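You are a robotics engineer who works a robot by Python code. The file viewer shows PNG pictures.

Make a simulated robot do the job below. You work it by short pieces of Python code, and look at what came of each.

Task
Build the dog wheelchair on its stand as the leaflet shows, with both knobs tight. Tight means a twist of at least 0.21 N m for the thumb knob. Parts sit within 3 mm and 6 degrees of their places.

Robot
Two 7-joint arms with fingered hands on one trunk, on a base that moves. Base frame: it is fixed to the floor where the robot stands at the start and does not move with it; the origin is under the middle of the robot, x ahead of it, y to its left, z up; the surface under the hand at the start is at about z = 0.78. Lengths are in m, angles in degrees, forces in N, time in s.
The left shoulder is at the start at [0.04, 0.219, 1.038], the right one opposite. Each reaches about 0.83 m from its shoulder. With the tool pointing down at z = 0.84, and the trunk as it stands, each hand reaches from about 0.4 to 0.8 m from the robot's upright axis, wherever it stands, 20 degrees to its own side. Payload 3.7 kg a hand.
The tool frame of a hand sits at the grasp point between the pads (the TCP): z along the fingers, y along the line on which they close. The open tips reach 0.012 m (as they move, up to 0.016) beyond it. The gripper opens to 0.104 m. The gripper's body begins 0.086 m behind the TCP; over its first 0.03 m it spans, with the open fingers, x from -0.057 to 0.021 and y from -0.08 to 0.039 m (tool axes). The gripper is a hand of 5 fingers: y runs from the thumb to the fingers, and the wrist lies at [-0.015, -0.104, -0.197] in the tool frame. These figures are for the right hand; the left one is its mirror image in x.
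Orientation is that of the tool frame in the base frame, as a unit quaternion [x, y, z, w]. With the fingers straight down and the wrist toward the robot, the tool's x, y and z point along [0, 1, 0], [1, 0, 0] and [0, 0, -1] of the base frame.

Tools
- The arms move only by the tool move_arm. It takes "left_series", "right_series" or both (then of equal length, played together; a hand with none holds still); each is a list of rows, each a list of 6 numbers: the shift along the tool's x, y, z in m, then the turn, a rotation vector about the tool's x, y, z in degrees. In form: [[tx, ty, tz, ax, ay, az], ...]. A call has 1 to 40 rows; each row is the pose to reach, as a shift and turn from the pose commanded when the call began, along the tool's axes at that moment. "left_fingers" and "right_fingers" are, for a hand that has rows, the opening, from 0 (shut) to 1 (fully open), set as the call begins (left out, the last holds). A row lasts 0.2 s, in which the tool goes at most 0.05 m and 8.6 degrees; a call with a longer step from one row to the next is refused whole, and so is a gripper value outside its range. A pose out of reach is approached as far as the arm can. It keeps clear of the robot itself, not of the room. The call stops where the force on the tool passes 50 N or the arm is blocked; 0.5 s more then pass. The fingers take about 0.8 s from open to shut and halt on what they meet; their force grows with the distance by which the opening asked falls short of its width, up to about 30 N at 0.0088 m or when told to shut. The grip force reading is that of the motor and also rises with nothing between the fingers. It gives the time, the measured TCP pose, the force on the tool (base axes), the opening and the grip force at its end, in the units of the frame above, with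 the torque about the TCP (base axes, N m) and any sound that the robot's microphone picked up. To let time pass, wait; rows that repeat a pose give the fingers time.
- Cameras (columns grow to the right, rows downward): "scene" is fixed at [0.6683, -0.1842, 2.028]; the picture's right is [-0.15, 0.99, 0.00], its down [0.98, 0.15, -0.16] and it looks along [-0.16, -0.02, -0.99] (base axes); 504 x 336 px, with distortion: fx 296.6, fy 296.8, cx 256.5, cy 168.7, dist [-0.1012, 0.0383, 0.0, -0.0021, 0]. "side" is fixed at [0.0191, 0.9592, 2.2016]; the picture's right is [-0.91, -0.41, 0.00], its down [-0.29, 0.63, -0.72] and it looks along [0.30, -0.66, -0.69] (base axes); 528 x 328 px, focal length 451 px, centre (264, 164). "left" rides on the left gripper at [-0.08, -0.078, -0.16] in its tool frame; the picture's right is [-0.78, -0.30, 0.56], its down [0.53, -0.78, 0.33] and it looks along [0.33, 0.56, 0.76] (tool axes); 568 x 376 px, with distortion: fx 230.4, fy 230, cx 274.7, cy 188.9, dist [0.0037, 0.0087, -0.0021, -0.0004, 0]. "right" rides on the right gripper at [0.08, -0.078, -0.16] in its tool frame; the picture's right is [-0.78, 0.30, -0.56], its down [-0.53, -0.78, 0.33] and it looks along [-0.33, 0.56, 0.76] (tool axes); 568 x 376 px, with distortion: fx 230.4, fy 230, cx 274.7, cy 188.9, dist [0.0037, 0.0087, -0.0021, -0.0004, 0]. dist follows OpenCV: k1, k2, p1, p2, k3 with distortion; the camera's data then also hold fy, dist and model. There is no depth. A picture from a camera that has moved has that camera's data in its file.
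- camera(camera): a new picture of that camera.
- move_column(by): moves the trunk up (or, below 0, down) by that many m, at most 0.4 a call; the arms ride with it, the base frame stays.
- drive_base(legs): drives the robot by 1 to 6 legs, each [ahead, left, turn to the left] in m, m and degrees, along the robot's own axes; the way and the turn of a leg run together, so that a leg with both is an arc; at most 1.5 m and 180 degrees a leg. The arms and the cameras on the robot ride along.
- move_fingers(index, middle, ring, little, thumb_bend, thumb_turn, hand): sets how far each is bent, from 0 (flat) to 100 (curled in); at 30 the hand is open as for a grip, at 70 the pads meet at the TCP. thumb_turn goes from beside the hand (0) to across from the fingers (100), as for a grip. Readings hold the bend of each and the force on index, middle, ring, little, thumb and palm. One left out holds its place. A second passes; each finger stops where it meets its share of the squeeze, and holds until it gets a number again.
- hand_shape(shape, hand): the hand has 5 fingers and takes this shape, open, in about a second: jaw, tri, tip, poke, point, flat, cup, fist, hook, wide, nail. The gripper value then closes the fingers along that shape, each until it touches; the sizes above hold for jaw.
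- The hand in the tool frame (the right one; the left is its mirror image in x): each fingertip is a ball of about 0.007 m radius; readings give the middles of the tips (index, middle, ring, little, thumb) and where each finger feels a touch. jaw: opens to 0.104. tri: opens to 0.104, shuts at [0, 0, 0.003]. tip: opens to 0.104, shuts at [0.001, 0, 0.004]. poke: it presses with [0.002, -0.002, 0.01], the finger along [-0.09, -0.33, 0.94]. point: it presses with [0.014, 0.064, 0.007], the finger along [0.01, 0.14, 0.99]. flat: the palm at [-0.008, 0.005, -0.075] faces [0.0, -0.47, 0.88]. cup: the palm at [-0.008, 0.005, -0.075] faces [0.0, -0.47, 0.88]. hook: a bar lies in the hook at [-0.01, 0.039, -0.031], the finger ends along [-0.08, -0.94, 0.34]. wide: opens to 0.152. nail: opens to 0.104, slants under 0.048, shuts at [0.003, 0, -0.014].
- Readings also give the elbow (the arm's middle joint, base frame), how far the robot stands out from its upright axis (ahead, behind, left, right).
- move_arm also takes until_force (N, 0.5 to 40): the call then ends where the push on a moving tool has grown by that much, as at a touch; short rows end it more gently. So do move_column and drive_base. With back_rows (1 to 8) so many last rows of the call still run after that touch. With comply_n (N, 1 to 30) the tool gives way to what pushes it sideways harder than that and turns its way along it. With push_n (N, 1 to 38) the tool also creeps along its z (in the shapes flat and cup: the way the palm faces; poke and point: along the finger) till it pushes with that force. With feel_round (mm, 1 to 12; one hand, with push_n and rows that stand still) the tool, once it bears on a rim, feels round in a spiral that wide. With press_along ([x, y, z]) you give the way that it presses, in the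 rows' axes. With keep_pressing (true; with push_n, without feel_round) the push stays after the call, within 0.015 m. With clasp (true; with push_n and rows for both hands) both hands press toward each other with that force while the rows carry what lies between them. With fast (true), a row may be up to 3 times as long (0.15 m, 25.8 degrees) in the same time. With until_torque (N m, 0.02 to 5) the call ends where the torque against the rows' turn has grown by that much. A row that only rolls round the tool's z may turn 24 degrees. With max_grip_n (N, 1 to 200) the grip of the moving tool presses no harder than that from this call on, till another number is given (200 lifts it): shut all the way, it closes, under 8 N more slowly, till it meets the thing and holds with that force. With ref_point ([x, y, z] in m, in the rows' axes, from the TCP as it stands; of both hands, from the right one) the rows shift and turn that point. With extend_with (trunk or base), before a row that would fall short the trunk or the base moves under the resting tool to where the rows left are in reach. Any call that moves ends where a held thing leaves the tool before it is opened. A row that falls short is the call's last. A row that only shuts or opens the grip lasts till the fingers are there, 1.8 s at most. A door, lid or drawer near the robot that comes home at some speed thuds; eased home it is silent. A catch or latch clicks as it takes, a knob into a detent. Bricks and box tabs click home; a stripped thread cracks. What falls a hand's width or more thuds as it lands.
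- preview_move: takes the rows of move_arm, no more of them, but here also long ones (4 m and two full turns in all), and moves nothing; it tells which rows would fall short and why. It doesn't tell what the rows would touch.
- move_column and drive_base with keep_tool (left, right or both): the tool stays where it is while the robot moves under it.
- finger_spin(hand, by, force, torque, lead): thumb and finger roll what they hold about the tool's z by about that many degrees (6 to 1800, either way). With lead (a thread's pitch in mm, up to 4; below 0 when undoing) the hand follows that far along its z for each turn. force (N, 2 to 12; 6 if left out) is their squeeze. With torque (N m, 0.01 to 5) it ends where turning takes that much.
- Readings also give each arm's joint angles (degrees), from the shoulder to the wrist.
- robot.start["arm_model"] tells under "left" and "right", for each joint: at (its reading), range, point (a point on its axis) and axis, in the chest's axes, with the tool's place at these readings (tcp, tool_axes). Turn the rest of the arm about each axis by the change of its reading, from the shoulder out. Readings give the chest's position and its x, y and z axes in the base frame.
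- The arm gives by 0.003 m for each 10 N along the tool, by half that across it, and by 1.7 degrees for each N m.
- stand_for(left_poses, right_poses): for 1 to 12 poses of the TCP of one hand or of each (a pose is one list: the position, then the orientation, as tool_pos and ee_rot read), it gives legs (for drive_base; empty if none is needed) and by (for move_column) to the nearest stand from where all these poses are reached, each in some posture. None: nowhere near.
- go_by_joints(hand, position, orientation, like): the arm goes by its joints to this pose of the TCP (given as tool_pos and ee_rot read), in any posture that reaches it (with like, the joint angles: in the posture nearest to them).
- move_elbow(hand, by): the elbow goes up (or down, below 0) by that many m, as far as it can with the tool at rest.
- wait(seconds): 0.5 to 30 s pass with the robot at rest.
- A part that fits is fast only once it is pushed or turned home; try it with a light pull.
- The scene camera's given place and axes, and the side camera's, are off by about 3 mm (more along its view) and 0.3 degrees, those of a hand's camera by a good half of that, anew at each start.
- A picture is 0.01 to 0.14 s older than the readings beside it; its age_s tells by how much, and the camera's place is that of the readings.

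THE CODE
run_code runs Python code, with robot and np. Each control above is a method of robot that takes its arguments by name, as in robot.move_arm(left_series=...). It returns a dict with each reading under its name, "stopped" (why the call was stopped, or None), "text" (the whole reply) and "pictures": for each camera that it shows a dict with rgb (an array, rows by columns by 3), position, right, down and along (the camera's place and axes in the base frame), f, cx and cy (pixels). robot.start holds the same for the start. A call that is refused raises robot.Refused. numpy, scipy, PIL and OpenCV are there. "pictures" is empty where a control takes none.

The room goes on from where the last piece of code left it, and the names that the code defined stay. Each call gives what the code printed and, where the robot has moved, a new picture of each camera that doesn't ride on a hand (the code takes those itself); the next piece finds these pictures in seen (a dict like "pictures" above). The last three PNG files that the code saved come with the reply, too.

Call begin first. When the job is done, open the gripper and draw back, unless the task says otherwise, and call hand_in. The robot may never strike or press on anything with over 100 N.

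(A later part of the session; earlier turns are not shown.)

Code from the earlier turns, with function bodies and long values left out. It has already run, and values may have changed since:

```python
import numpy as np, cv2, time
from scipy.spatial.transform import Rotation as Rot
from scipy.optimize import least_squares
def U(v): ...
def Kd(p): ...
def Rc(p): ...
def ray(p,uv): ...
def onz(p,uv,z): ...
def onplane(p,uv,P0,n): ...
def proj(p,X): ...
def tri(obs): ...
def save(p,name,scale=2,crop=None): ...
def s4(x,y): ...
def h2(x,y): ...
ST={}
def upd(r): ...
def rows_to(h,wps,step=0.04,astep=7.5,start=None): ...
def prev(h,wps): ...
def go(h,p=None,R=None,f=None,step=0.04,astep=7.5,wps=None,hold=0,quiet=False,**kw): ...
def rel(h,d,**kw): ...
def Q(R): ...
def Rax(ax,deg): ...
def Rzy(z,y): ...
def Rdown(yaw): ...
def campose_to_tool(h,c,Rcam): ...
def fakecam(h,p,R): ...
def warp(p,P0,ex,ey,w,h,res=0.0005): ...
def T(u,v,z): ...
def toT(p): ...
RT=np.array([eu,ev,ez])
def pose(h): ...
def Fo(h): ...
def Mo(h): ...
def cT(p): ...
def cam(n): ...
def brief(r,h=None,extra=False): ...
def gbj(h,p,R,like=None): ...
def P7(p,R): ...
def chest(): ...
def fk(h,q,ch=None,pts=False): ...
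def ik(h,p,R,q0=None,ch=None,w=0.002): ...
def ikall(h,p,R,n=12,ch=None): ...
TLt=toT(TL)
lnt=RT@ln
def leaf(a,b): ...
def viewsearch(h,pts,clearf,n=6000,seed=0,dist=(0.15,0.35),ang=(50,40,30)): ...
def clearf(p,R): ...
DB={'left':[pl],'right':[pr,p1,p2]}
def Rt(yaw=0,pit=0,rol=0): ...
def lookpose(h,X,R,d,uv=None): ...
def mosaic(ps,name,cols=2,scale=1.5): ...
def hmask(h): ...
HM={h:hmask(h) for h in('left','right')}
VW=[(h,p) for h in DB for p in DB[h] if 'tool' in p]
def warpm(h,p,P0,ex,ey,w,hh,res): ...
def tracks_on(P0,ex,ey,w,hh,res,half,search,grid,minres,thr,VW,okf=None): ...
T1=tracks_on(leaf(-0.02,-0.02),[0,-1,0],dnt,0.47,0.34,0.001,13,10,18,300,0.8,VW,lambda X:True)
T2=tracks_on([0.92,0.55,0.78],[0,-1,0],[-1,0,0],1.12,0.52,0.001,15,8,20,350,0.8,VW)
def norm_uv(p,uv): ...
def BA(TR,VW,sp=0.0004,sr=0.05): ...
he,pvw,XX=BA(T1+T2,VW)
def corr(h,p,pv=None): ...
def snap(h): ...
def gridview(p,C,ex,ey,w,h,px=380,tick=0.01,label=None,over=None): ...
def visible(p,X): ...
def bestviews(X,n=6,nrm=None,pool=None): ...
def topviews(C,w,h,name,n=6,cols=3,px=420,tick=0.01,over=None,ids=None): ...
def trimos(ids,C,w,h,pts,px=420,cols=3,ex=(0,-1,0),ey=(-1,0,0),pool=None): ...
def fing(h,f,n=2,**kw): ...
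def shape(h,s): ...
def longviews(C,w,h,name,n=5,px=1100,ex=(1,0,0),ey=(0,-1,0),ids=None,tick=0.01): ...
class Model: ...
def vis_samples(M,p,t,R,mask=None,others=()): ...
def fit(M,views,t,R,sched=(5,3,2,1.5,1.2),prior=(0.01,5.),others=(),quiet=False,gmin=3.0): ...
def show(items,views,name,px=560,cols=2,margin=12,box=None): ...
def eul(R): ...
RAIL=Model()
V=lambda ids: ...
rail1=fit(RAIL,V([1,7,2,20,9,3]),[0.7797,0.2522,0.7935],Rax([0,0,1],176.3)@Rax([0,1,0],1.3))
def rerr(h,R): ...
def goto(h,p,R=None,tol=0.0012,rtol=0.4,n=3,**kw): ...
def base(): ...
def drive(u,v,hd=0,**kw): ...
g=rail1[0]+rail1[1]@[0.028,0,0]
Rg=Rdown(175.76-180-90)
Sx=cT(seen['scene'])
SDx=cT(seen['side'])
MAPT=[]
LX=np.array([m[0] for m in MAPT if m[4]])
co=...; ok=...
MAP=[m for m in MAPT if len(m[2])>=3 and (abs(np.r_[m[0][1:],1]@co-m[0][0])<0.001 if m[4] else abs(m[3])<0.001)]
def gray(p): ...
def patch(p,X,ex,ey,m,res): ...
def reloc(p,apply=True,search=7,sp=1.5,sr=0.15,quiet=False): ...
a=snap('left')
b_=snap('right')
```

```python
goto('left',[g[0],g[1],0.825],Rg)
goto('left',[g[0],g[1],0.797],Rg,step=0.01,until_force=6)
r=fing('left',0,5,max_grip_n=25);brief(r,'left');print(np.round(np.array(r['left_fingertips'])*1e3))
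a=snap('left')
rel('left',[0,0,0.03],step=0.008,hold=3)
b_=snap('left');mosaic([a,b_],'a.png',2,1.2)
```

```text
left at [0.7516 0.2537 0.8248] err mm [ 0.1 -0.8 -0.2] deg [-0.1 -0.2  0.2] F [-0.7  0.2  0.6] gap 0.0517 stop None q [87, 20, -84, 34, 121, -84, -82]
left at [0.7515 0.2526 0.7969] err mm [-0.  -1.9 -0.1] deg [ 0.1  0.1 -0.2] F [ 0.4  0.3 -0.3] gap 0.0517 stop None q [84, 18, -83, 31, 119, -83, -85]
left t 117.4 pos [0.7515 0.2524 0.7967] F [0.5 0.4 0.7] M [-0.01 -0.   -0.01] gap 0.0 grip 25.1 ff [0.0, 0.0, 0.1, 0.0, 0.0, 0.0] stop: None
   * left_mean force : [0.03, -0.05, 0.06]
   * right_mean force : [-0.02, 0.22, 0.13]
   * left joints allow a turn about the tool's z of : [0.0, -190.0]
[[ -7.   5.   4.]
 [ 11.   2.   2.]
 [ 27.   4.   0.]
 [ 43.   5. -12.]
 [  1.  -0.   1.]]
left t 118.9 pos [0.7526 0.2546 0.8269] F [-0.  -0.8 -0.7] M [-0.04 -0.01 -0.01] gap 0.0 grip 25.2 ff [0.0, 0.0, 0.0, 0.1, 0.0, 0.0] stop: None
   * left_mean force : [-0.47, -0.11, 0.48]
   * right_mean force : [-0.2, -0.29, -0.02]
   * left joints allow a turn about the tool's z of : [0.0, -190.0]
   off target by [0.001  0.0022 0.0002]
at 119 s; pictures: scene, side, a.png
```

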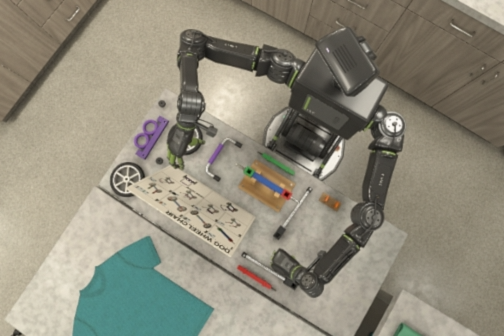

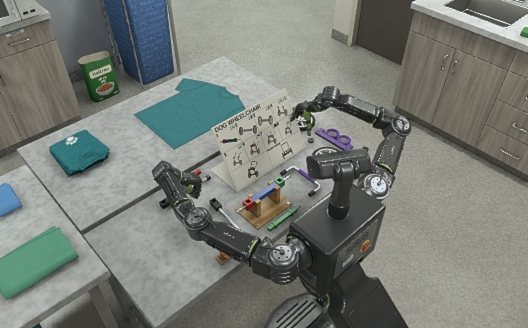

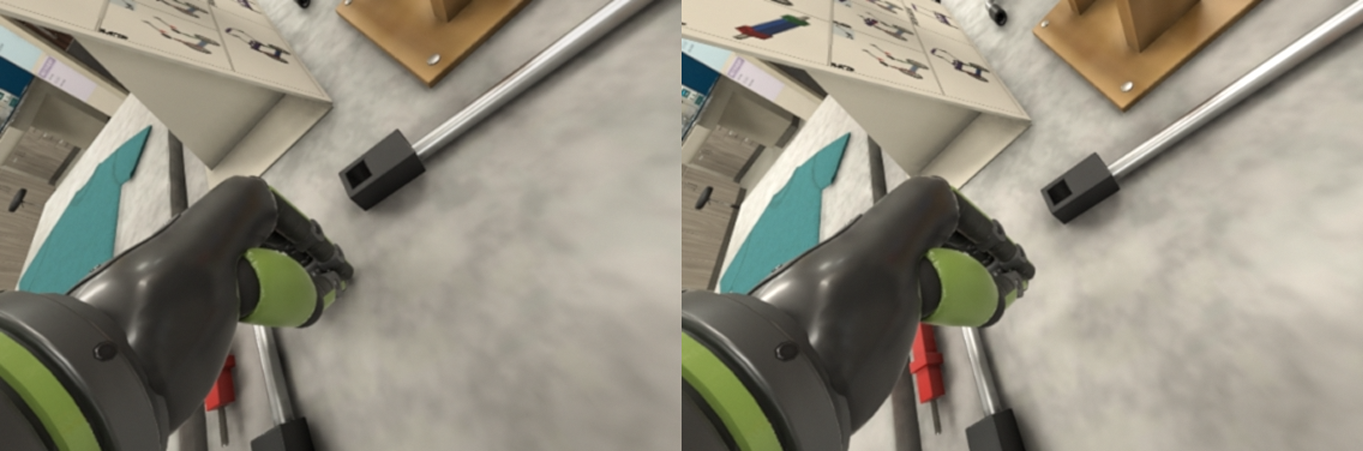

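```python
hv=DB['left'][-3]
print(onz(a,(358/1.2,175/1.2),0.806),onz(b_,((1060-682)/1.2,187/1.2),0.806))
for p in(a,b_,hv): p['mask']=HM['left']
X=onz(a,(358/1.2,175/1.2),0.806)
r1b=fit(RAIL,[a,b_],[X[0],X[1],0.7935],rail1[1],sched=(10,6,3,2,1.2));print(eul(r1b[1]))
show([(RAIL,*r1b)],[a,b_],'a.png');show([(RAIL,*rail1)],[hv],'b.png')
print(r['text'])
save(cT(seen['scene']),'c.png',6,(230,150,360,300))
```

```text
[0.6992 0.2012 0.806 ] [0.6964 0.1971 0.806 ]
fit n 349 med 0.26 inl 0.73 t [0.6997 0.1981 0.7908] d [ 0.48 -3.15 -2.7  -0.56 -0.45 -0.99] sd [0.07 0.22 0.27 0.33 0.29 0.22]
[174.79   1.81   0.29]
t: 117.4
left_tool_pos: [0.7908, -0.0558, 0.7967]
left_ee_rot: [0.972, -0.234, -0.001, -0.001]
left_force: [0.6, 0.2, 0.7]
left_mean force: [0.03, -0.05, 0.06]
left_moment: [-0.01, 0.0, -0.01]
left_finger_gap: 0.0
left_grip_force: 25.1
left_shape: jaw
left_bend: [70.0, 71.0, 71.0, 71.0, 74.0, 100.0]
left_finger forces: [0.0, 0.0, 0.1, 0.0, 0.0, 0.0]
left_fingertips: [[-0.0066, 0.0051, 0.0045], [0.0112, 0.0015, 0.0025], [0.0273, 0.0044, 0.0001], [0.0427, 0.0053, -0.0117], [0.0014, -0.0004, 0.0014]]
left_joint angles: [83.8, 18.1, -83.0, 31.3, 119.4, -83.0, -84.7]
left_elbow: [0.6048, 0.1862, 1.0129]
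right_tool_pos: [0.4884, -0.4358, 1.019]
right_ee_rot: [0.872, 0.482, 0.077, -0.039]
right_force: [-0.3, -0.2, 0.0]
right_mean force: [-0.02, 0.22, 0.13]
right_moment: [-0.04, 0.01, -0.04]
right_finger_gap: 0.0985
right_grip_force: 0.0
right_shape: jaw
right_bend: [33.0, 30.0, 30.0, 33.0, 33.0, 97.0]
right_finger forces: [0.0, 0.0, 0.1, 0.1, 0.1, 0.0]
right_fingertips: [[0.0057, 0.054, 0.0038], [-0.0114, 0.0584, 0.0036], [-0.0273, 0.06, -0.0002], [-0.0417, 0.0541, -0.0167], [-0.0005, -0.0595, 0.0012]]
right_joint angles: [111.6, 70.7, -82.8, 108.4, -96.6, 82.2, -128.7]
right_elbow: [0.1131, -0.4896, 1.0873]
left joints allow a turn about the tool's z of: [0.0, -190.0]
trunk travel left (down, up): [-0.277, 0.195]
robot x, y, heading: [0.1713, 0.0428, -22.6]
stands out: [0.681, 0.407, 0.359, 0.581]
chest position: [0.1686, 0.0402, 1.0403]
chest axes: [[0.9235, -0.3836, -0.0021], [0.3836, 0.9235, 0.0011], [0.0015, -0.0018, 1.0]]
at 119 s; pictures: a.png, b.png, c.png
```

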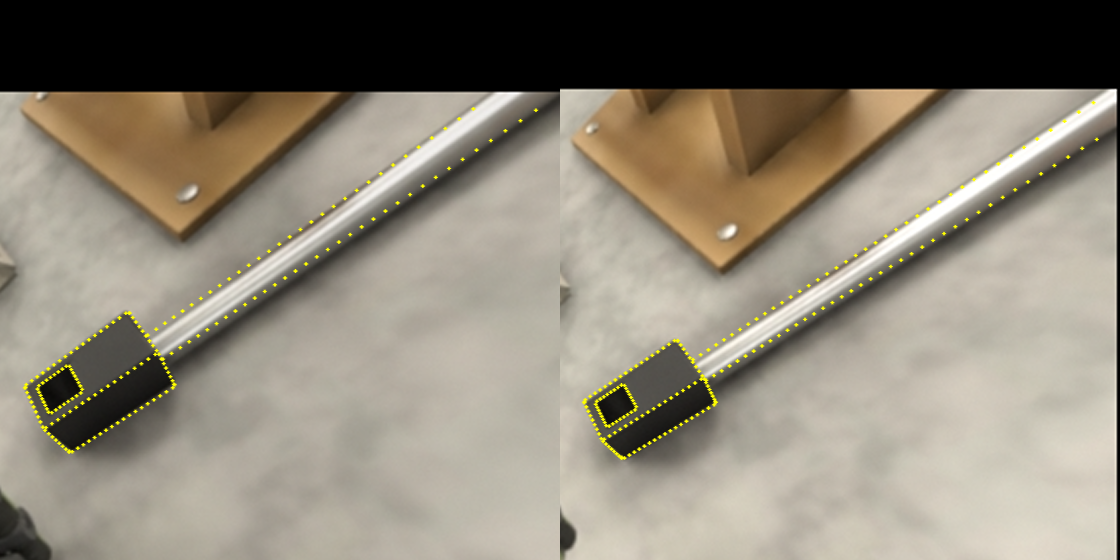

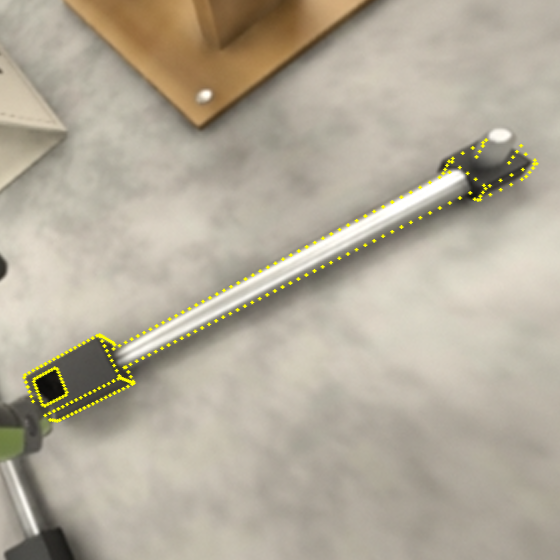

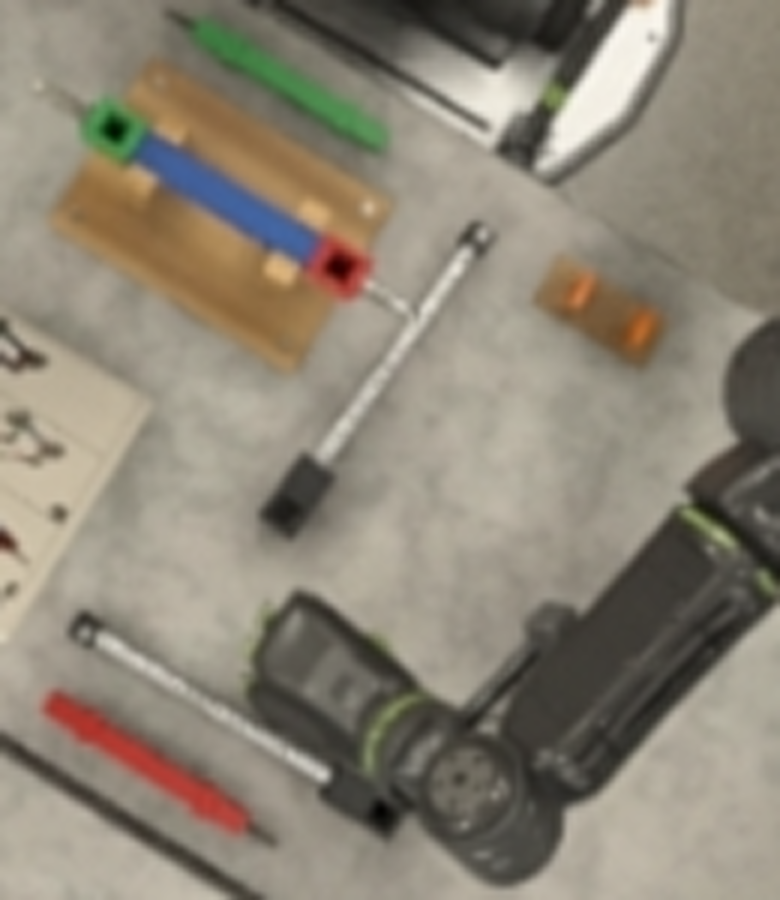

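```python
def tips(h): return np.round(np.array(ST[h+'_fingertips'])*1e3).astype(int).tolist()
def gstat(h): print(h,'gap',ST[h+'_finger_gap'],'grip',ST[h+'_grip_force'],'ff',ST[h+'_finger forces'],'tips',tips(h),'F',Fo(h).round(1),'M',Mo(h).round(2),ST['stopped'])
rel('left',[0,0,0.04],quiet=True)
shape('left','tri');fing('left',0.5,4)
Rg=Rdown(174.8-270)
goto('left',[0.68,0.20,0.87],Rg)
c_=snap('left');reloc(c_)
r1b=fit(RAIL,[c_],[0.6997,0.1981,0.7935],Rax([0,0,1],174.8)@Rax([0,1,0],1.3),prior=([.01,.01,.0002],[.2,.2,5]));print(eul(r1b[1]))
g=r1b[0]+r1b[1]@[0.018,0,0];Rg=Rdown(eul(r1b[1])[0]-270)
goto('left',[g[0],g[1],0.825],Rg)
goto('left',[g[0],g[1],0.797],Rg,step=0.01,until_force=6)
a=snap('left')
fing('left',0.33,4);gstat('left')
fing('left',0,8,max_grip_n=4);gstat('left');print(ST['text'][-1500:])
b_=snap('left');mosaic([a,b_],'a.png',2,1.2)
```

```text
left at [0.6803 0.2004 0.87  ] err mm [0.3 0.4 0. ] deg [-0.1  0.1 -0.1] F [-0.3  0.6  0.2] gap 0.0512 stop None q [89, 30, -82, 69, 118, -77, -59]
reloc left n 87 med 0.16 dx [-2.1  -0.63 -0.41 -0.07 -0.1   0.  ]
fit n 215 med 0.48 inl 0.51 t [0.6989 0.2    0.7933] d [-0.81  1.87 -0.19  0.06 -0.25  0.04] sd [0.13 0.11 0.18 0.19 0.11 0.05]
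[174.84   1.54  -0.09]
left at [0.6781 0.2022 0.825 ] err mm [-2.9  0.6  0. ] deg [ 0.4 -0.3 -0.1] F [-1.7  0.8 -0.1] gap 0.0512 stop None q [84, 31, -82, 70, 115, -73, -61]
left at [0.6814 0.2021 0.7986] err mm [0.4 0.5 1.6] deg [-0.1  0.1 -0. ] F [-0.3 -0.1  0.1] gap 0.0512 stop None q [82, 30, -83, 68, 115, -71, -64]
left gap 0.034 grip 0.1 ff [0.0, 0.0, 0.0, 0.0, 0.1, 0.1] tips [[-9, 24, 4], [9, 25, 4], [25, -7, -56], [37, -8, -61], [0, -24, 2]] F [-0.1 -0.5 -0.3] M [ 0.03  0.01 -0.03] None
left gap 0.0243 grip 4.1 ff [1.1, 2.6, 0.0, 0.1, 3.9, 0.0] tips [[-8, 20, 5], [9, 20, 4], [25, -6, -63], [36, -8, -68], [0, -20, 3]] F [-0.4  0.8  0.3] M [-0.01  0.01  0.01] None
 0.08, 0.1]
left_moment: [-0.01, 0.01, 0.01]
left_finger_gap: 0.0243
left_grip_force: 4.1
left_shape: tri
left_bend: [60.0, 60.0, 100.0, 100.0, 61.0, 100.0]
left_finger forces: [1.1, 2.6, 0.0, 0.1, 3.9, 0.0]
left_fingertips: [[-0.0076, 0.0202, 0.0047], [0.0088, 0.0203, 0.0044], [0.0249, -0.0064, -0.0627], [0.0365, -0.0076, -0.0682], [0.0004, -0.0199, 0.003]]
left_touch: [[-0.0078, 0.0139, 0.0037], [0.0094, 0.0141, 0.0033], -, -, [-0.0002, -0.0136, 0.0034]]
left_joint angles: [81.6, 30.5, -83.0, 68.2, 115.2, -71.1, -63.7]
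left_elbow: [0.6023, 0.2574, 1.0024]
right_tool_pos: [0.4884, -0.4357, 1.019]
right_ee_rot: [0.872, 0.482, 0.077, -0.039]
right_force: [0.0, 0.1, -0.3]
right_mean force: [-0.06, 0.02, 0.02]
right_moment: [0.01, 0.02, -0.01]
right_finger_gap: 0.0985
right_grip_force: 0.1
right_shape: jaw
right_bend: [33.0, 30.0, 30.0, 33.0, 33.0, 97.0]
right_finger forces: [0.1, 0.0, 0.1, 0.0, 0.1, 0.0]
right_fingertips: [[0.0057, 0.054, 0.0038], [-0.0114, 0.0584, 0.0036], [-0.0273, 0.06, -0.0002], [-0.0417, 0.0541, -0.0167], [-0.0005, -0.0595, 0.0012]]
right_joint angles: [111.8, 70.4, -82.6, 108.1, -96.4, 82.6, -128.8]
right_elbow: [0.1149, -0.4894, 1.0894]
left joints allow a turn about the tool's z of: [60.0, -230.0]
trunk travel left (down, up): [-0.277, 0.195]
robot x, y, heading: [0.1713, 0.0428, -22.6]
stands out: [0.619, 0.408, 0.432, 0.58]
chest position: [0.169, 0.0422, 1.0387]
chest axes: [[0.9235, -0.3836, -0.0018], [0.3836, 0.9235, 0.001], [0.0013, -0.0016, 1.0]]
at 135 s; pictures: scene, side, a.png
```

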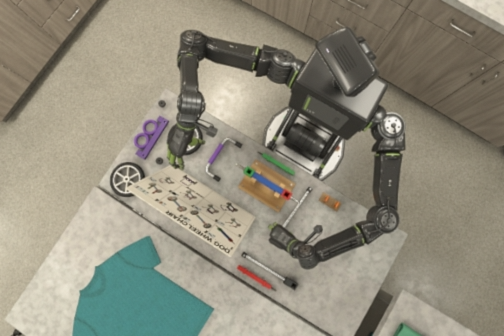

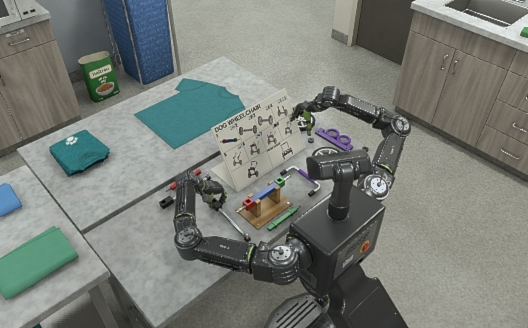

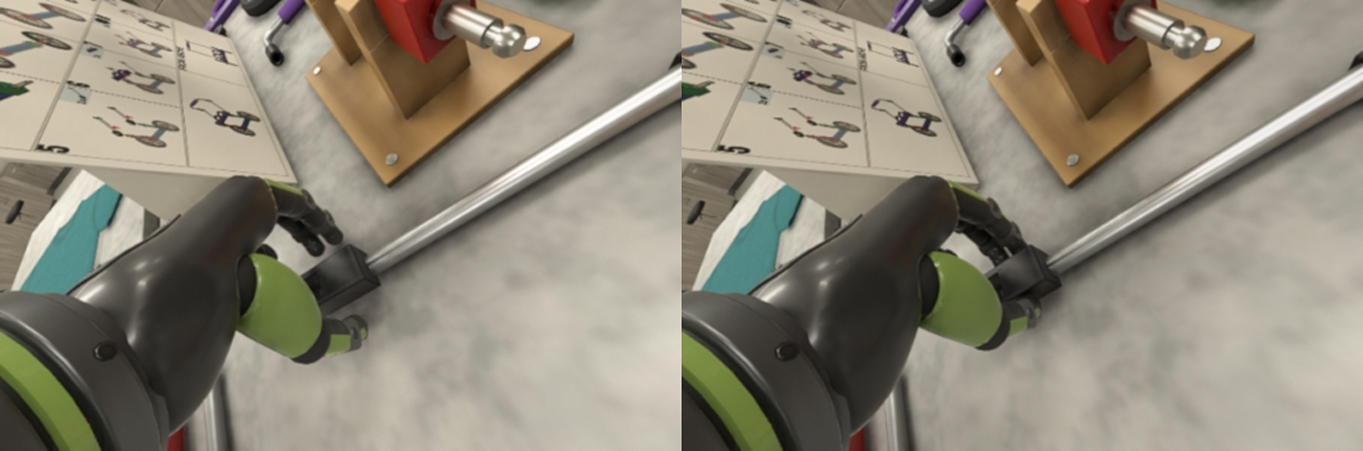

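```python
def squeeze(h,ns,n=3):
    for N in ns:
        fing(h,0,n,max_grip_n=N);gstat(h)
squeeze('left',[8,12,16])
rel('left',[0,0,0.012],step=0.004,hold=4);gstat('left')
a=snap('left');a['mask']=HM['left']
rr=fit(RAIL,[a],r1b[0]+[0,0,0.012],r1b[1],sched=(10,6,3,2,1.2));print(eul(rr[1]))
save(a,'a.png',2)
```

```text
left gap 0.0238 grip 7.6 ff [2.9, 4.4, 0.1, 0.0, 7.4, 0.0] tips [[-9, 21, 4], [8, 19, 4], [25, -5, -66], [37, -6, -70], [0, -19, 2]] F [ 0.9 -0.2  0. ] M [ 0.   -0.03  0.01] None
left gap 0.0237 grip 12.4 ff [5.0, 5.9, 0.0, 0.1, 10.7, 0.0] tips [[-10, 20, 4], [8, 19, 4], [25, -4, -66], [36, -6, -71], [0, -19, 2]] F [-0.2 -0.5 -0.7] M [-0.04  0.01 -0.03] None
left gap 0.0221 grip 16.0 ff [6.8, 8.1, 0.0, 0.0, 15.1, 0.0] tips [[-10, 20, 4], [8, 19, 4], [25, -4, -66], [36, -6, -71], [0, -19, 2]] F [ 0.3 -0.6  0. ] M [-0.02 -0.03  0.  ] None
left t 138.5 pos [0.6812 0.2017 0.8082] F [-0.   0.5 -0.3] M [ 0.03 -0.03  0.01] gap 0.0221 grip 16.3 ff [6.7, 8.3, 0.0, 0.0, 15.0, 0.1] stop: None
   * left_mean force : [0.02, -0.07, -0.85]
   * left_touch : [[-0.0092, 0.0148, 0.0044], [0.0081, 0.0144, 0.0046], None, None, [0.0, -0.0143, 0.0027]]
   * right_mean force : [0.06, -0.18, 0.1]
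   * left joints allow a turn about the tool's z of : [60.0, -230.0]
   off target by [ 0.0006  0.0004 -0.0025]
left gap 0.0221 grip 16.3 ff [6.7, 8.3, 0.0, 0.0, 15.0, 0.1] tips [[-10, 20, 4], [8, 19, 4], [25, -4, -66], [36, -6, -71], [0, -19, 2]] F [-0.   0.5 -0.3] M [ 0.03 -0.03  0.01] None
fit n 116 med 0.38 inl 0.6 t [0.698 0.2   0.804] d [ -0.93  -0.02  -1.35   0.19 -12.06   3.82] sd [0.38 0.62 1.32 0.44 0.38 0.17]
[178.56  13.57  -0.98]
at 139 s; pictures: scene, side, a.png
```

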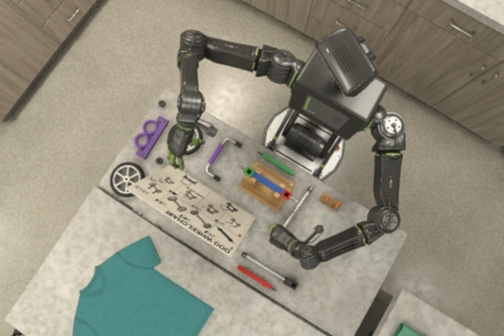

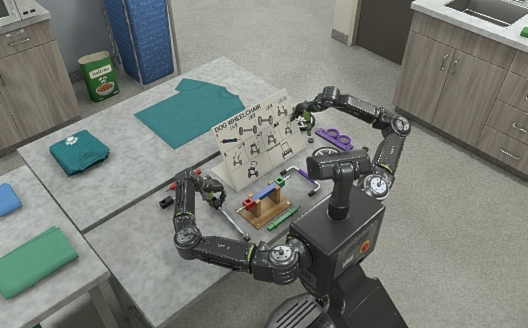

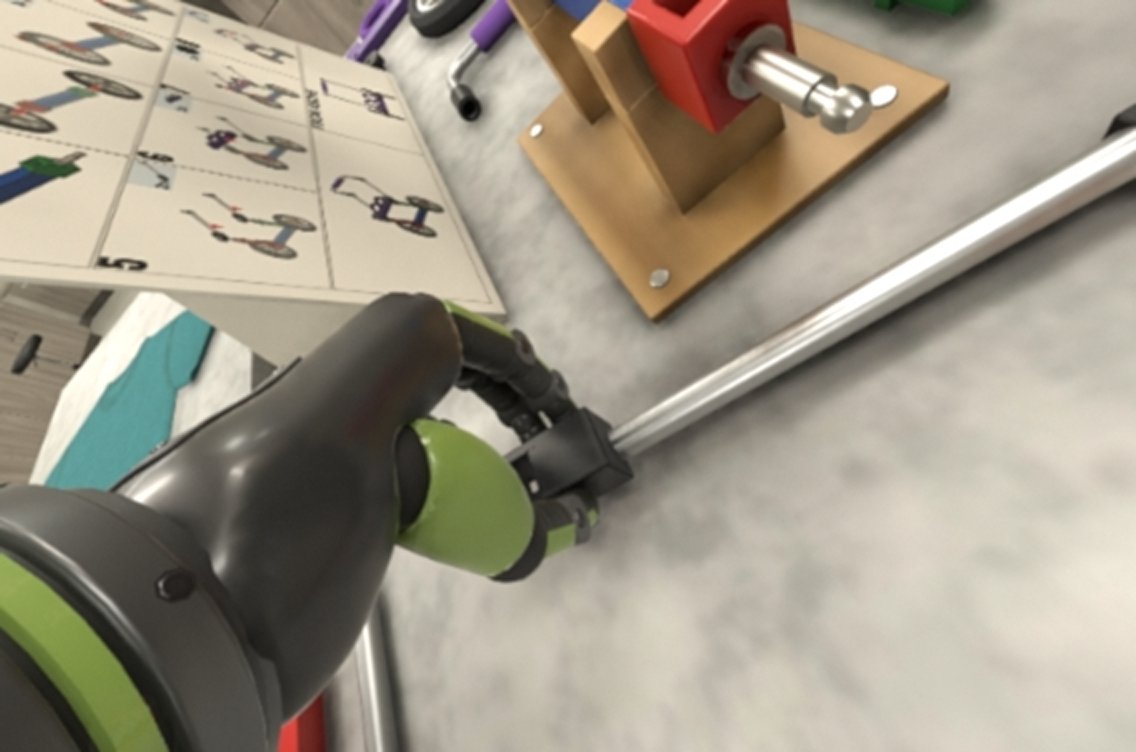

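```python
go('left',pose('left')[0]+[0.012,0.012,0.012],None,step=0.005,hold=4);gstat('left')
a2=snap('left')
g3=np.dstack([cv2.cvtColor(x['rgb'],cv2.COLOR_RGB2GRAY) for x in(b_,a,a2)])
save(g3,'a.png',3,(230,20,568,300))
save(a2,'b.png',3,(230,20,568,300))
```

```text
left t 140.4 pos [0.6927 0.2134 0.8225] F [ 0.8 -0.2 -0.2] M [-0.05 -0.06  0.01] gap 0.0231 grip 16.2 ff [7.0, 8.4, 0.1, 0.0, 15.4, 0.0] stop: None
   * left_mean force : [0.06, -0.08, -0.78]
   * left_touch : [[-0.0087, 0.0145, 0.0041], [0.0093, 0.0137, 0.0043], None, None, [-0.0009, -0.0136, 0.0036]]
   * right_mean force : [-0.13, -0.04, 0.11]
   * left joints allow a turn about the tool's z of : [50.0, -220.0]
   off target by [-0.0005 -0.0003  0.0023]
left gap 0.0231 grip 16.2 ff [7.0, 8.4, 0.1, 0.0, 15.4, 0.0] tips [[-8, 19, 4], [9, 18, 4], [25, -4, -66], [36, -6, -71], [-1, -19, 3]] F [ 0.8 -0.2 -0.2] M [-0.05 -0.06  0.01] None
at 140 s; pictures: scene, side, a.png, b.png
```

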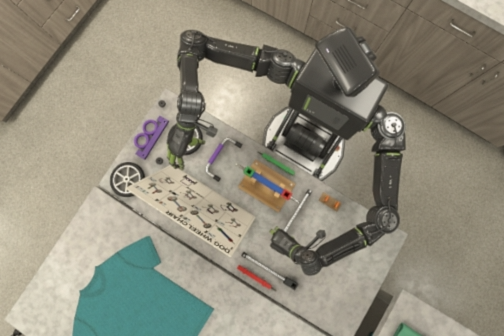

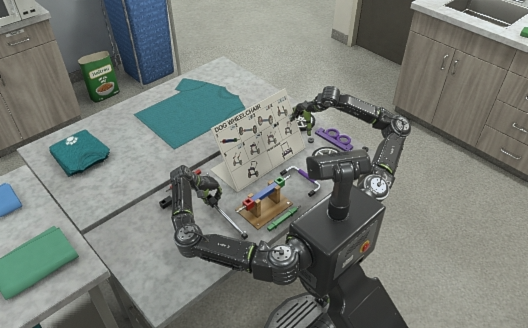

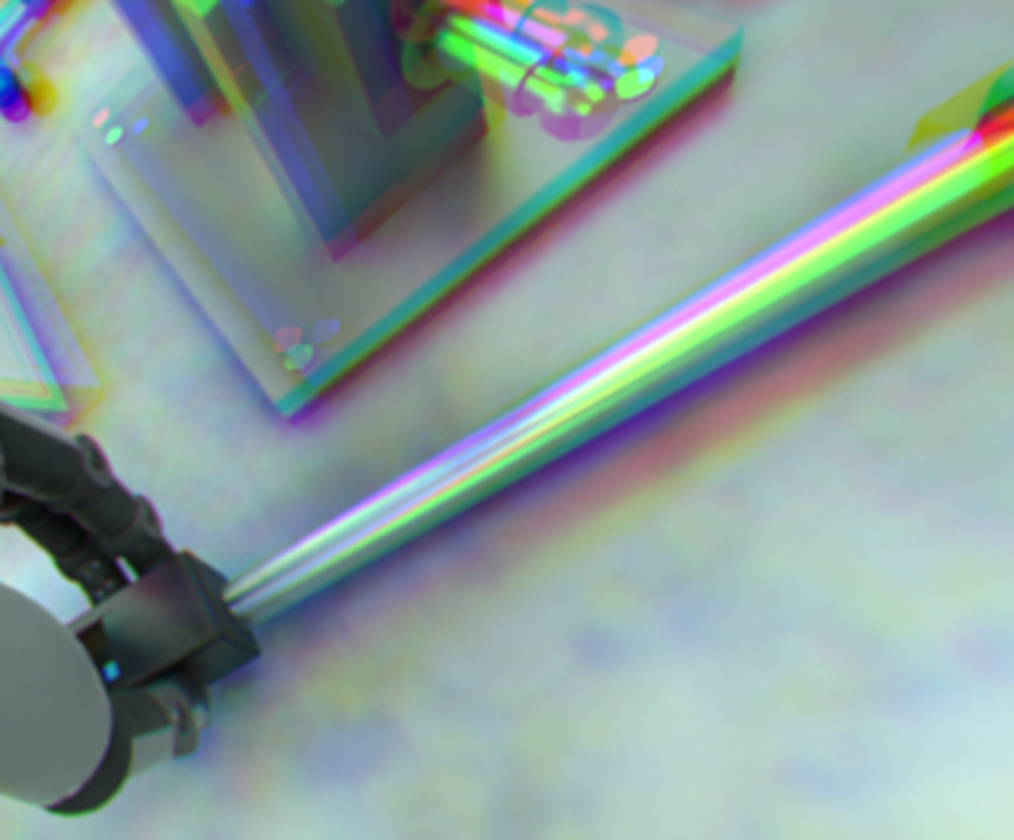

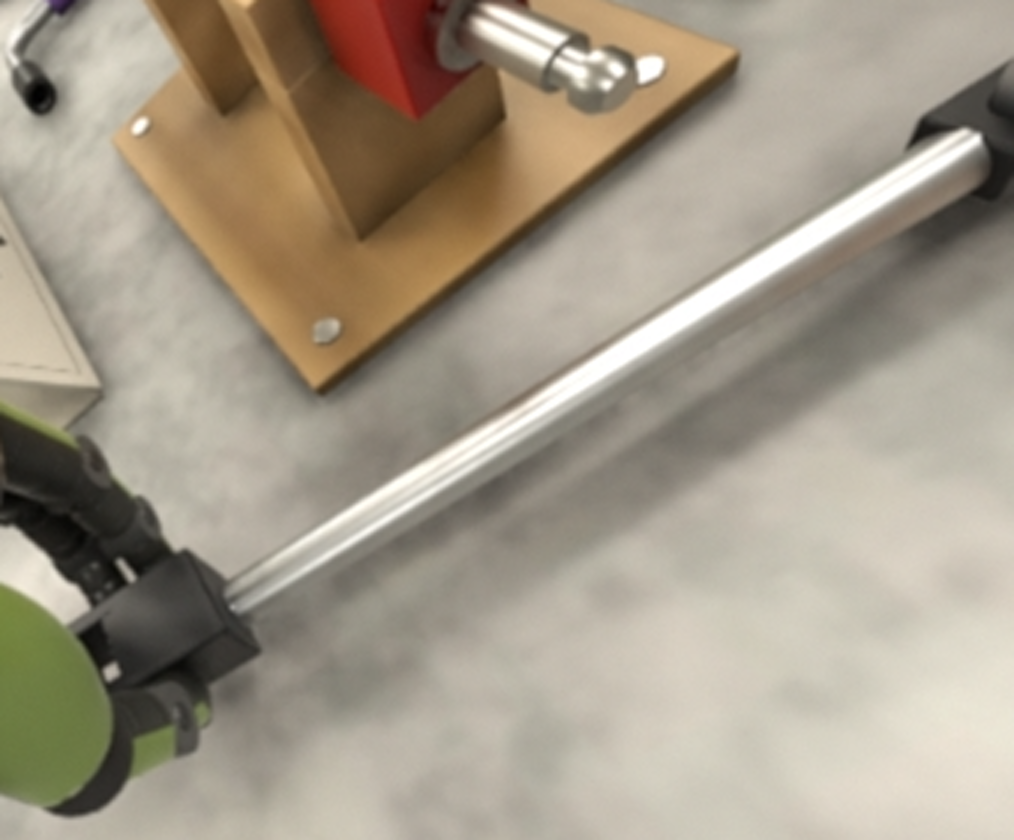

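```python
p0,R0=pose('left')
go('left',[0.745,0.245,0.815],None,step=0.01,hold=2,quiet=True);gstat('left')
go('left',[0.745,0.245,0.795],None,step=0.004,until_force=2,hold=1,quiet=True);gstat('left');print(pose('left')[0])
fing('left',0.5,4);gstat('left')
goto('left',[0.70,0.25,0.88],None)
a=snap('left');a['mask']=HM['left'];reloc(a)
r1b=fit(RAIL,[a],[0.763,0.243,0.7935],Rax([0,0,1],174.8)@Rax([0,1,0],1.3),sched=(10,6,3,2,1.2),prior=([.01,.01,.0002],[.2,.2,5]));print(eul(r1b[1]))
show([(RAIL,*r1b)],[a],'a.png',px=800)
```

```text
left gap 0.0225 grip 16.2 ff [6.3, 8.5, 0.1, 0.1, 15.1, 0.0] tips [[-8, 19, 4], [8, 18, 4], [25, -4, -66], [36, -6, -71], [0, -19, 3]] F [ 0.6  0.5 -0.8] M [ 0.04 -0.04  0.04] None
left gap 0.0221 grip 16.2 ff [7.0, 7.8, 0.0, 0.0, 15.2, 0.1] tips [[-9, 18, 4], [9, 19, 3], [25, -4, -66], [36, -6, -71], [0, -19, 3]] F [1.1 0.9 1.4] M [-0.01  0.02 -0.01] stopped in row 6 (left hand): the force on the tool changed by as much as was asked; the commanded pose now lies on the row's line, as far along as the tool got
[0.744  0.2441 0.798 ]
left gap 0.0518 grip 0.0 ff [0.0, 0.1, 0.0, 0.0, 0.0, 0.1] tips [[-9, 33, 4], [9, 33, 4], [26, -7, -54], [36, -8, -62], [0, -35, 3]] F [-0.3 -0.1  0.1] M [-0.02  0.01 -0.02] None
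left at [0.6993 0.2498 0.8793] err mm [-0.7 -0.2 -0.7] deg [-0. -0. -0.] F [-0.2 -0.8 -0.3] gap 0.0518 stop None q [88, 32, -79, 61, 118, -83, -66]
reloc left n 104 med 0.28 dx [-2.08  0.99 -0.19 -0.04 -0.08  0.05]
fit n 144 med 0.41 inl 0.56 t [0.7633 0.2449 0.7935] d [ 0.28  1.92 -0.01  0.05 -0.02  0.44] sd [0.17 0.21 0.19 0.2  0.14 0.08]
[175.23   1.32  -0.05]
at 149 s; pictures: scene, side, a.png
```

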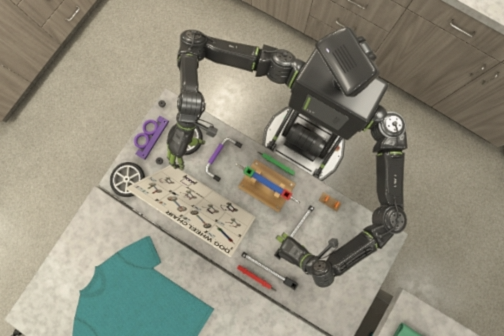

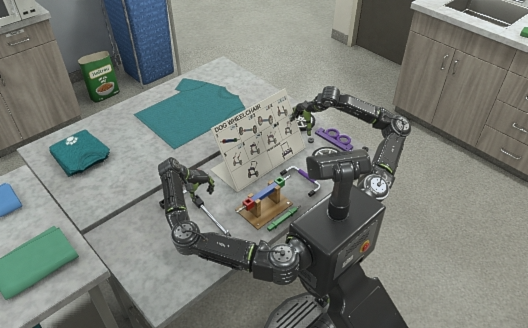

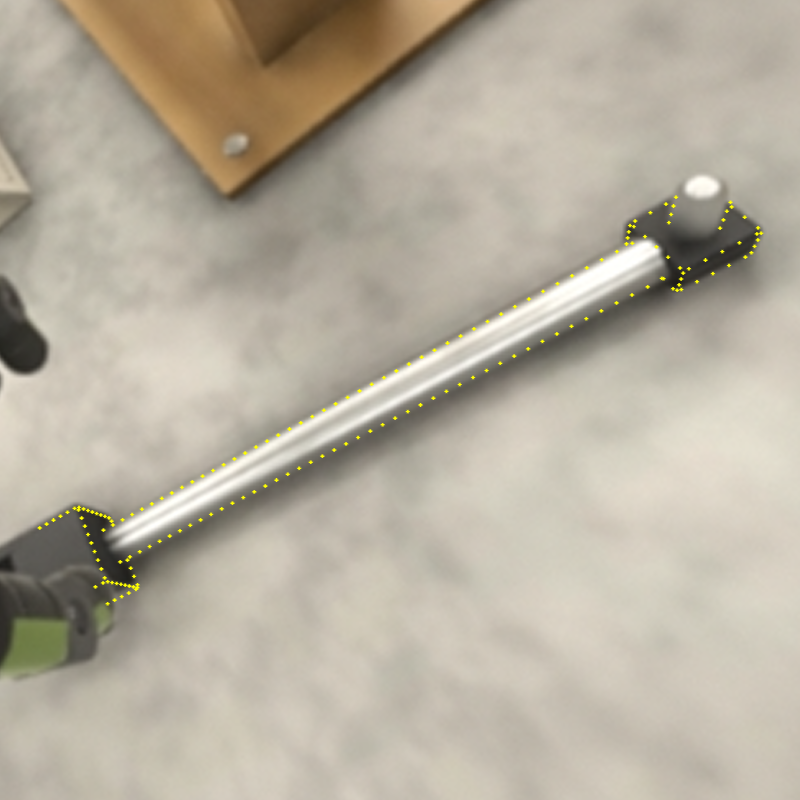

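```python
OFF={'left':np.array([-0.0017,0,0.]),'right':np.array([-0.0015,0.0003,0.])}
def pose(h):
    return RT@np.array(ST[h+'_tool_pos'],float)+OFF[h], RT@Rot.from_quat(ST[h+'_ee_rot']).as_matrix()
def snap(h,rl=False,quiet=False,**kw):
    p=cam(h);p['position']=p['position']+OFF[h];p=corr(h,p);p['mask']=HM[h];p['tips']=np.array(ST[h+'_fingertips']);p['shape']=ST[h+'_shape'];DB[h].append(p)
    if rl: reloc(p,quiet=quiet,**kw)
    return p
def sync(h,gain=1.0,**kw):
    p=snap(h,True,**kw)
    if 'tool0' in p:
        d=p['tool'][0]-p['tool0'][0];OFF[h]=OFF[h]+gain*d;print('  tcp shift',np.round(d*1e3,1),'OFF',np.round(OFF[h]*1e3,1))
    return p
def P7(p,R,h='left'): return [float(x) for x in RT.T@(np.array(p)-OFF[h])]+Q(RT.T@R)
def mforce(h,s=1.0):
    r=upd(robot.wait(seconds=s));return RT@np.array(r[h+'_mean force'])
g=r1b[0]+r1b[1]@[0.08,0,0];Rg=Rdown(eul(r1b[1])[0]-270);print(g)
goto('left',[g[0],g[1],0.82],Rg,f=0.35)
goto('left',[g[0],g[1],0.794],Rg,step=0.01,until_force=5)
fing('left',0.2,3);gstat('left')
squeeze('left',[4],8);squeeze('left',[8,14])
a=snap('left')
rel('left',[0,0,0.025],step=0.005,hold=4,quiet=True);gstat('left');print(mforce('left',2),pose('left')[0])
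a2=snap('left')
save(np.dstack([cv2.cvtColor(x['rgb'],cv2.COLOR_RGB2GRAY) for x in(a,a2,a2)]),'a.png',3,(200,20,568,330));save(a2,'b.png',3,(200,20,568,330))
```

```text
[0.6836 0.2516 0.7916]
left at [0.6829 0.2516 0.8181] err mm [-0.7  0.  -1.9] deg [-0.1 -0.  -0.1] F [-0.1 -0.8  0.2] gap 0.0352 stop None q [82, 35, -80, 67, 116, -76, -67]
left at [0.6823 0.2514 0.7925] err mm [-1.2 -0.2 -1.5] deg [ 0.4  0.2 -0.2] F [ 0.1 -1.4  0.2] gap 0.0352 stop None q [79, 34, -80, 66, 114, -75, -69]
left gap 0.0208 grip 0.1 ff [0.0, 0.1, 0.0, 0.0, 0.0, 0.0] tips [[-7, 18, 5], [10, 17, 4], [25, -7, -55], [36, -9, -62], [0, -18, 3]] F [-0.4  0.1  0.2] M [-0.03 -0.03 -0.02] None
left gap 0.0103 grip 3.8 ff [1.4, 2.6, 0.0, 0.0, 3.9, 0.1] tips [[-8, 13, 4], [9, 12, 4], [24, -6, -62], [36, -6, -68], [0, -12, 3]] F [0.6 0.5 1.5] M [ 0.02 -0.01 -0.01] None
left gap 0.0081 grip 7.8 ff [2.3, 4.8, 0.0, 0.0, 7.6, 0.0] tips [[-8, 13, 4], [8, 11, 5], [25, -4, -65], [35, -5, -70], [0, -12, 3]] F [-0.3 -0.8  0.5] M [ 0.04 -0.02  0.02] None
left gap 0.008 grip 14.0 ff [5.4, 8.3, 0.0, 0.0, 13.0, 0.1] tips [[-9, 11, 4], [8, 11, 5], [25, -4, -65], [37, -5, -70], [1, -12, 2]] F [ 0.7 -0.   1.9] M [-0.01  0.02  0.02] None
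left gap 0.0079 grip 14.0 ff [5.0, 7.7, 0.0, 0.1, 12.5, 0.1] tips [[-9, 11, 4], [8, 11, 4], [25, -4, -65], [37, -6, -71], [1, -12, 2]] F [ 0.5  0.7 -0.3] M [0.06 0.01 0.  ] None
[ 0.1084 -0.0523 -0.1   ] [0.685  0.2528 0.816 ]
at 165 s; pictures: scene, side, a.png, b.png
```

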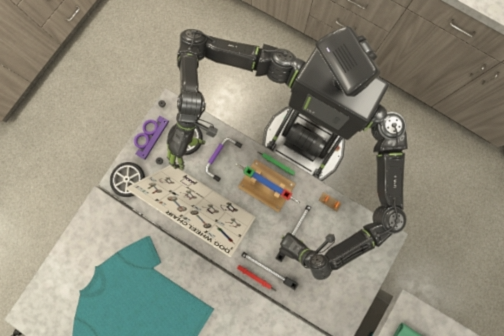

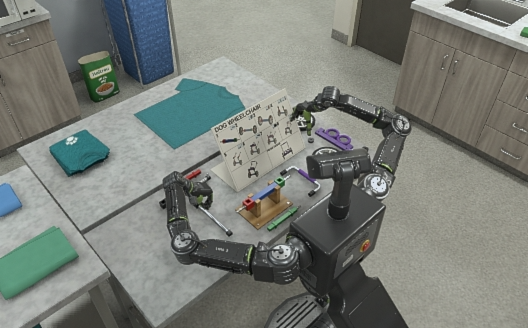

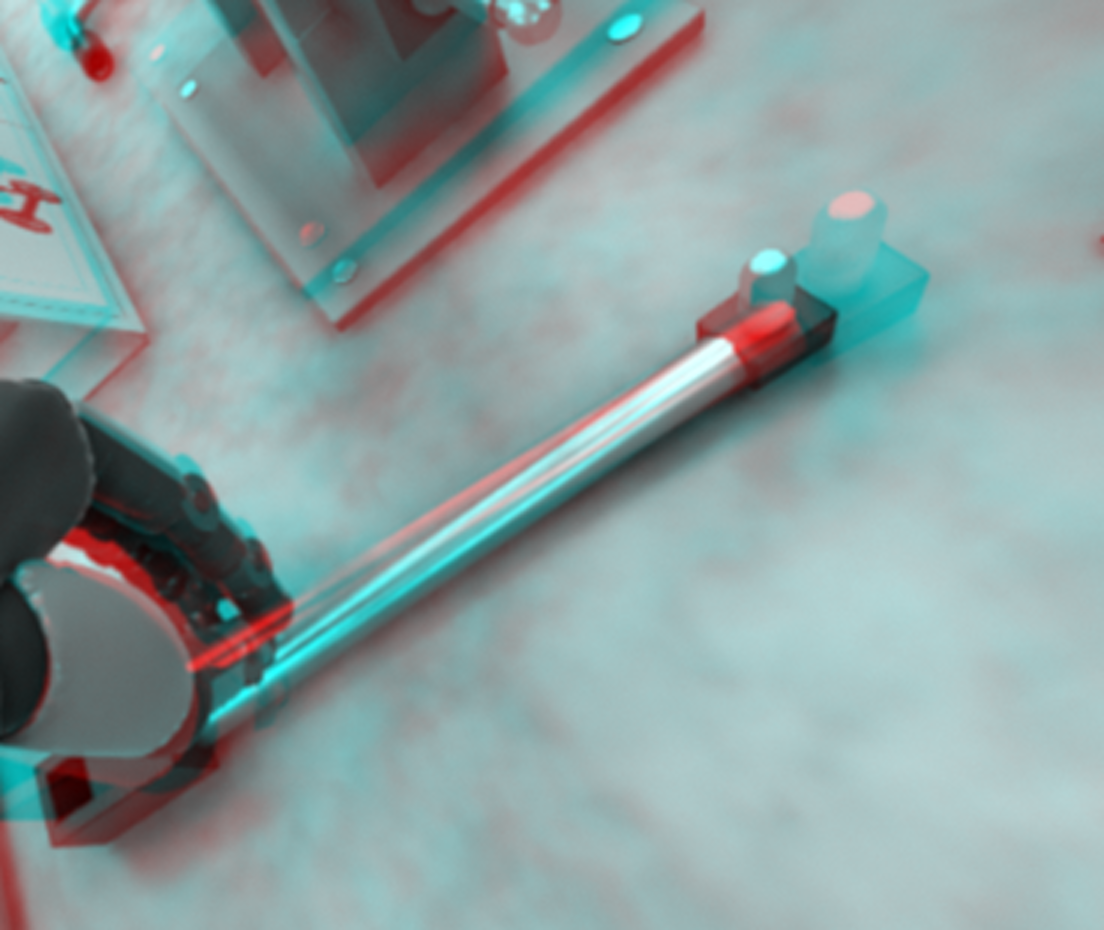

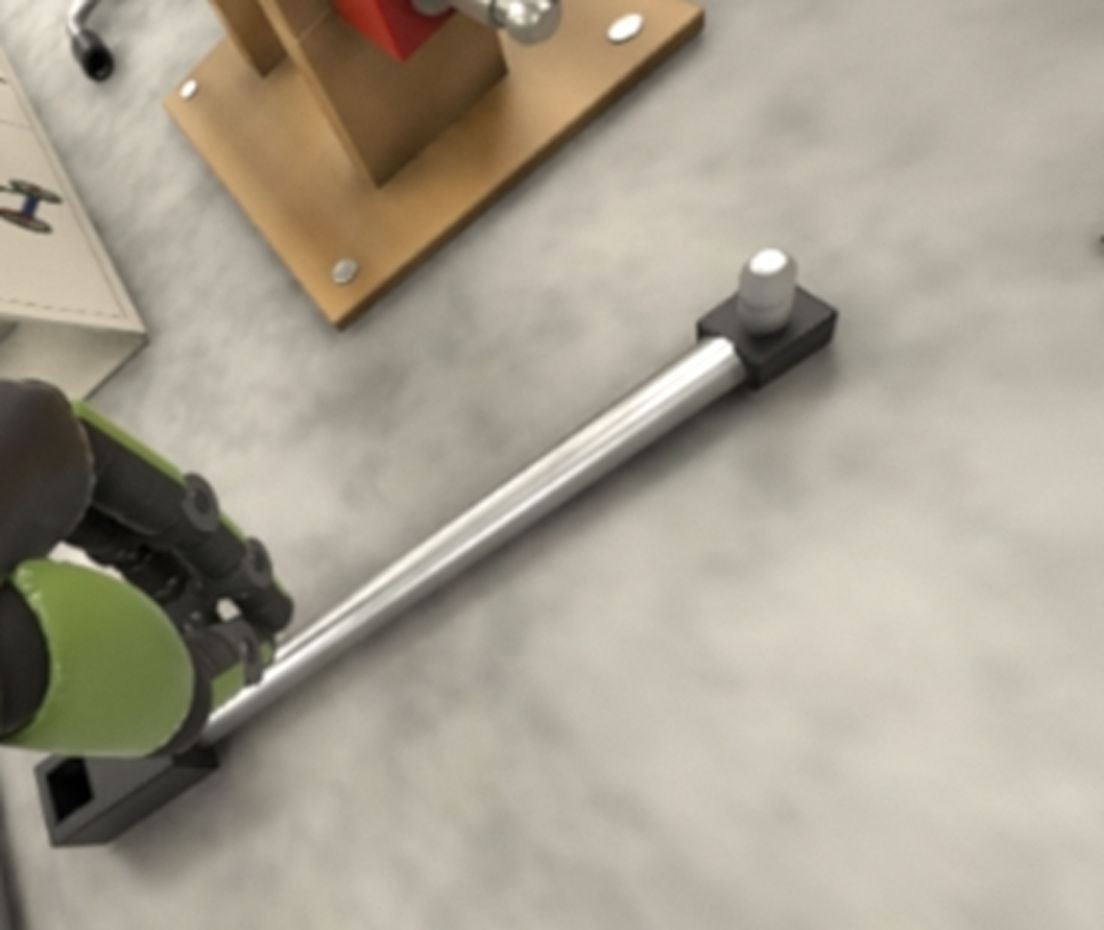

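```python
gstat('left');print(ST.get('left_touch'),ST['left_bend'])
def drawtips(p,name,scale=6,crop=(220,170,370,300)):
    im=cv2.resize(np.ascontiguousarray(p['rgb'][crop[1]:crop[3],crop[0]:crop[2]]),None,fx=scale,fy=scale,interpolation=cv2.INTER_CUBIC)
    tp,tR=p['tool']
    for t in p['tips']:
        X=tp+tR@t;uv=(proj(p,X)[0]-crop[:2]+0.5)*scale-0.5;rad=0.007*230/((X-p['position'])@p['along'])*scale
        cv2.circle(im,(int(uv[0]),int(uv[1])),int(rad),(255,255,0),1,cv2.LINE_AA)
    return im
mosaic([drawtips(a,''),drawtips(a2,'')],'a.png',2,0.8)
r1c=fit(RAIL,[a2],r1b[0],r1b[1],sched=(6,3,2,1.2),prior=([.01,.01,.0002],[.2,.2,5]));print(eul(r1c[1]))
```

```text
left gap 0.0 grip 13.9 ff [0.0, 0.1, 0.0, 0.0, 0.1, 0.0] tips [[-10, 5, 4], [10, 1, 2], [26, -8, -61], [37, -8, -67], [-1, -1, 1]] F [-0.1  0.4 -0.1] M [-0.    0.03  0.01] None
[[-0.0092, 0.0056, 0.0054], [0.0075, 0.0062, 0.0053], None, None, [-0.0001, -0.0072, 0.0038]] [70.0, 72.0, 99.0, 100.0, 71.0, 100.0]
fit n 95 med 0.43 inl 0.59 t [0.766  0.2425 0.7935] d [ 2.72 -2.38  0.   -0.01  0.01 -0.5 ] sd [0.24 0.23 0.18 0.19 0.17 0.1 ]
[174.74   1.31  -0.04]
at 165 s; pictures: a.png
```

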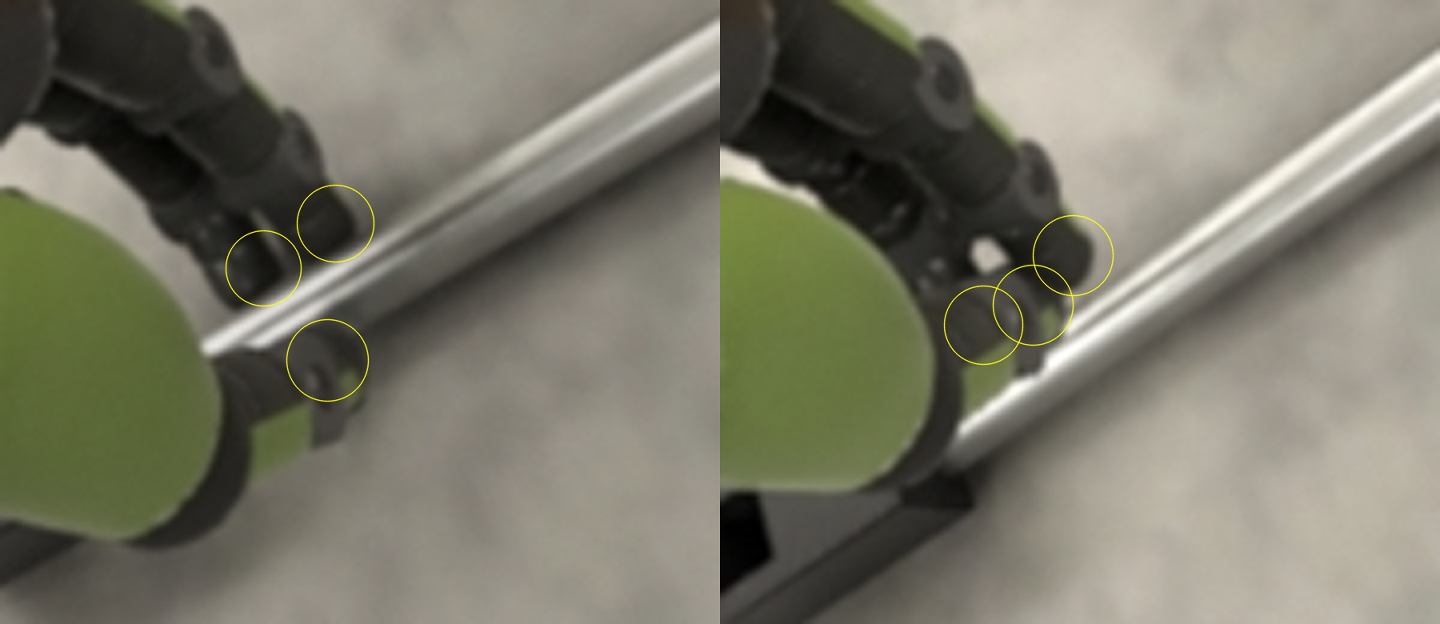

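```python
def touch(h):
    t=ST.get(h+'_touch');return None if t is None else [None if x is None else np.round(np.array(x)*1e3,1).tolist() for x in t]
def upd(r):
    if 'left_tool_pos' in r:
        for h in('left','right'): ST.pop(h+'_touch',None)
    for k,v in r.items():
        if k!='pictures': ST[k]=v
    return r
def gstat(h): print(h,'t',ST['t'],'z',pose(h)[0][2].round(4),'gap',ST[h+'_finger_gap'],'ff',ST[h+'_finger forces'][:5],'tips',[tips(h)[i] for i in(0,1,4)],'touch',touch(h) and [x for x in touch(h) if x],'F',Fo(h).round(1),'M',Mo(h).round(2),ST['stopped'] or '')
g=r1c[0]+r1c[1]@[0.10,0,0];Rg=Rdown(eul(r1c[1])[0]-270);print(g)
fing('left',0.3,3)
goto('left',[g[0],g[1],0.81],Rg)
go('left',[g[0],g[1],0.785],Rg,step=0.003,until_force=2.5,quiet=True);gstat('left');print(pose('left')[0],mforce('left'))
```

```text
[0.6664 0.2517 0.7912]
left at [0.6665 0.2509 0.8102] err mm [ 0.1 -0.9  0.2] deg [ 0.1  0.2 -0.2] F [ 0.3 -0.3  0.1] gap 0.03 stop None q [81, 38, -81, 72, 116, -74, -66]
left t 170.2 z 0.7924 gap 0.0319 ff [0.0, 0.0, 0.0, 0.0, 0.4] tips [[-8, 23, 3], [10, 23, 4], [0, -24, 3]] touch None F [-0.3  0.2  1. ] M [ 0.   -0.06  0.02] stopped in row 8 (left hand): the force on the tool changed by as much as was asked; the commanded pose now lies on the row's line, as far along as the tool got
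[0.6648 0.252  0.7924] [-0.0762  0.0008 -0.05  ]
at 171 s; pictures: scene, side
```

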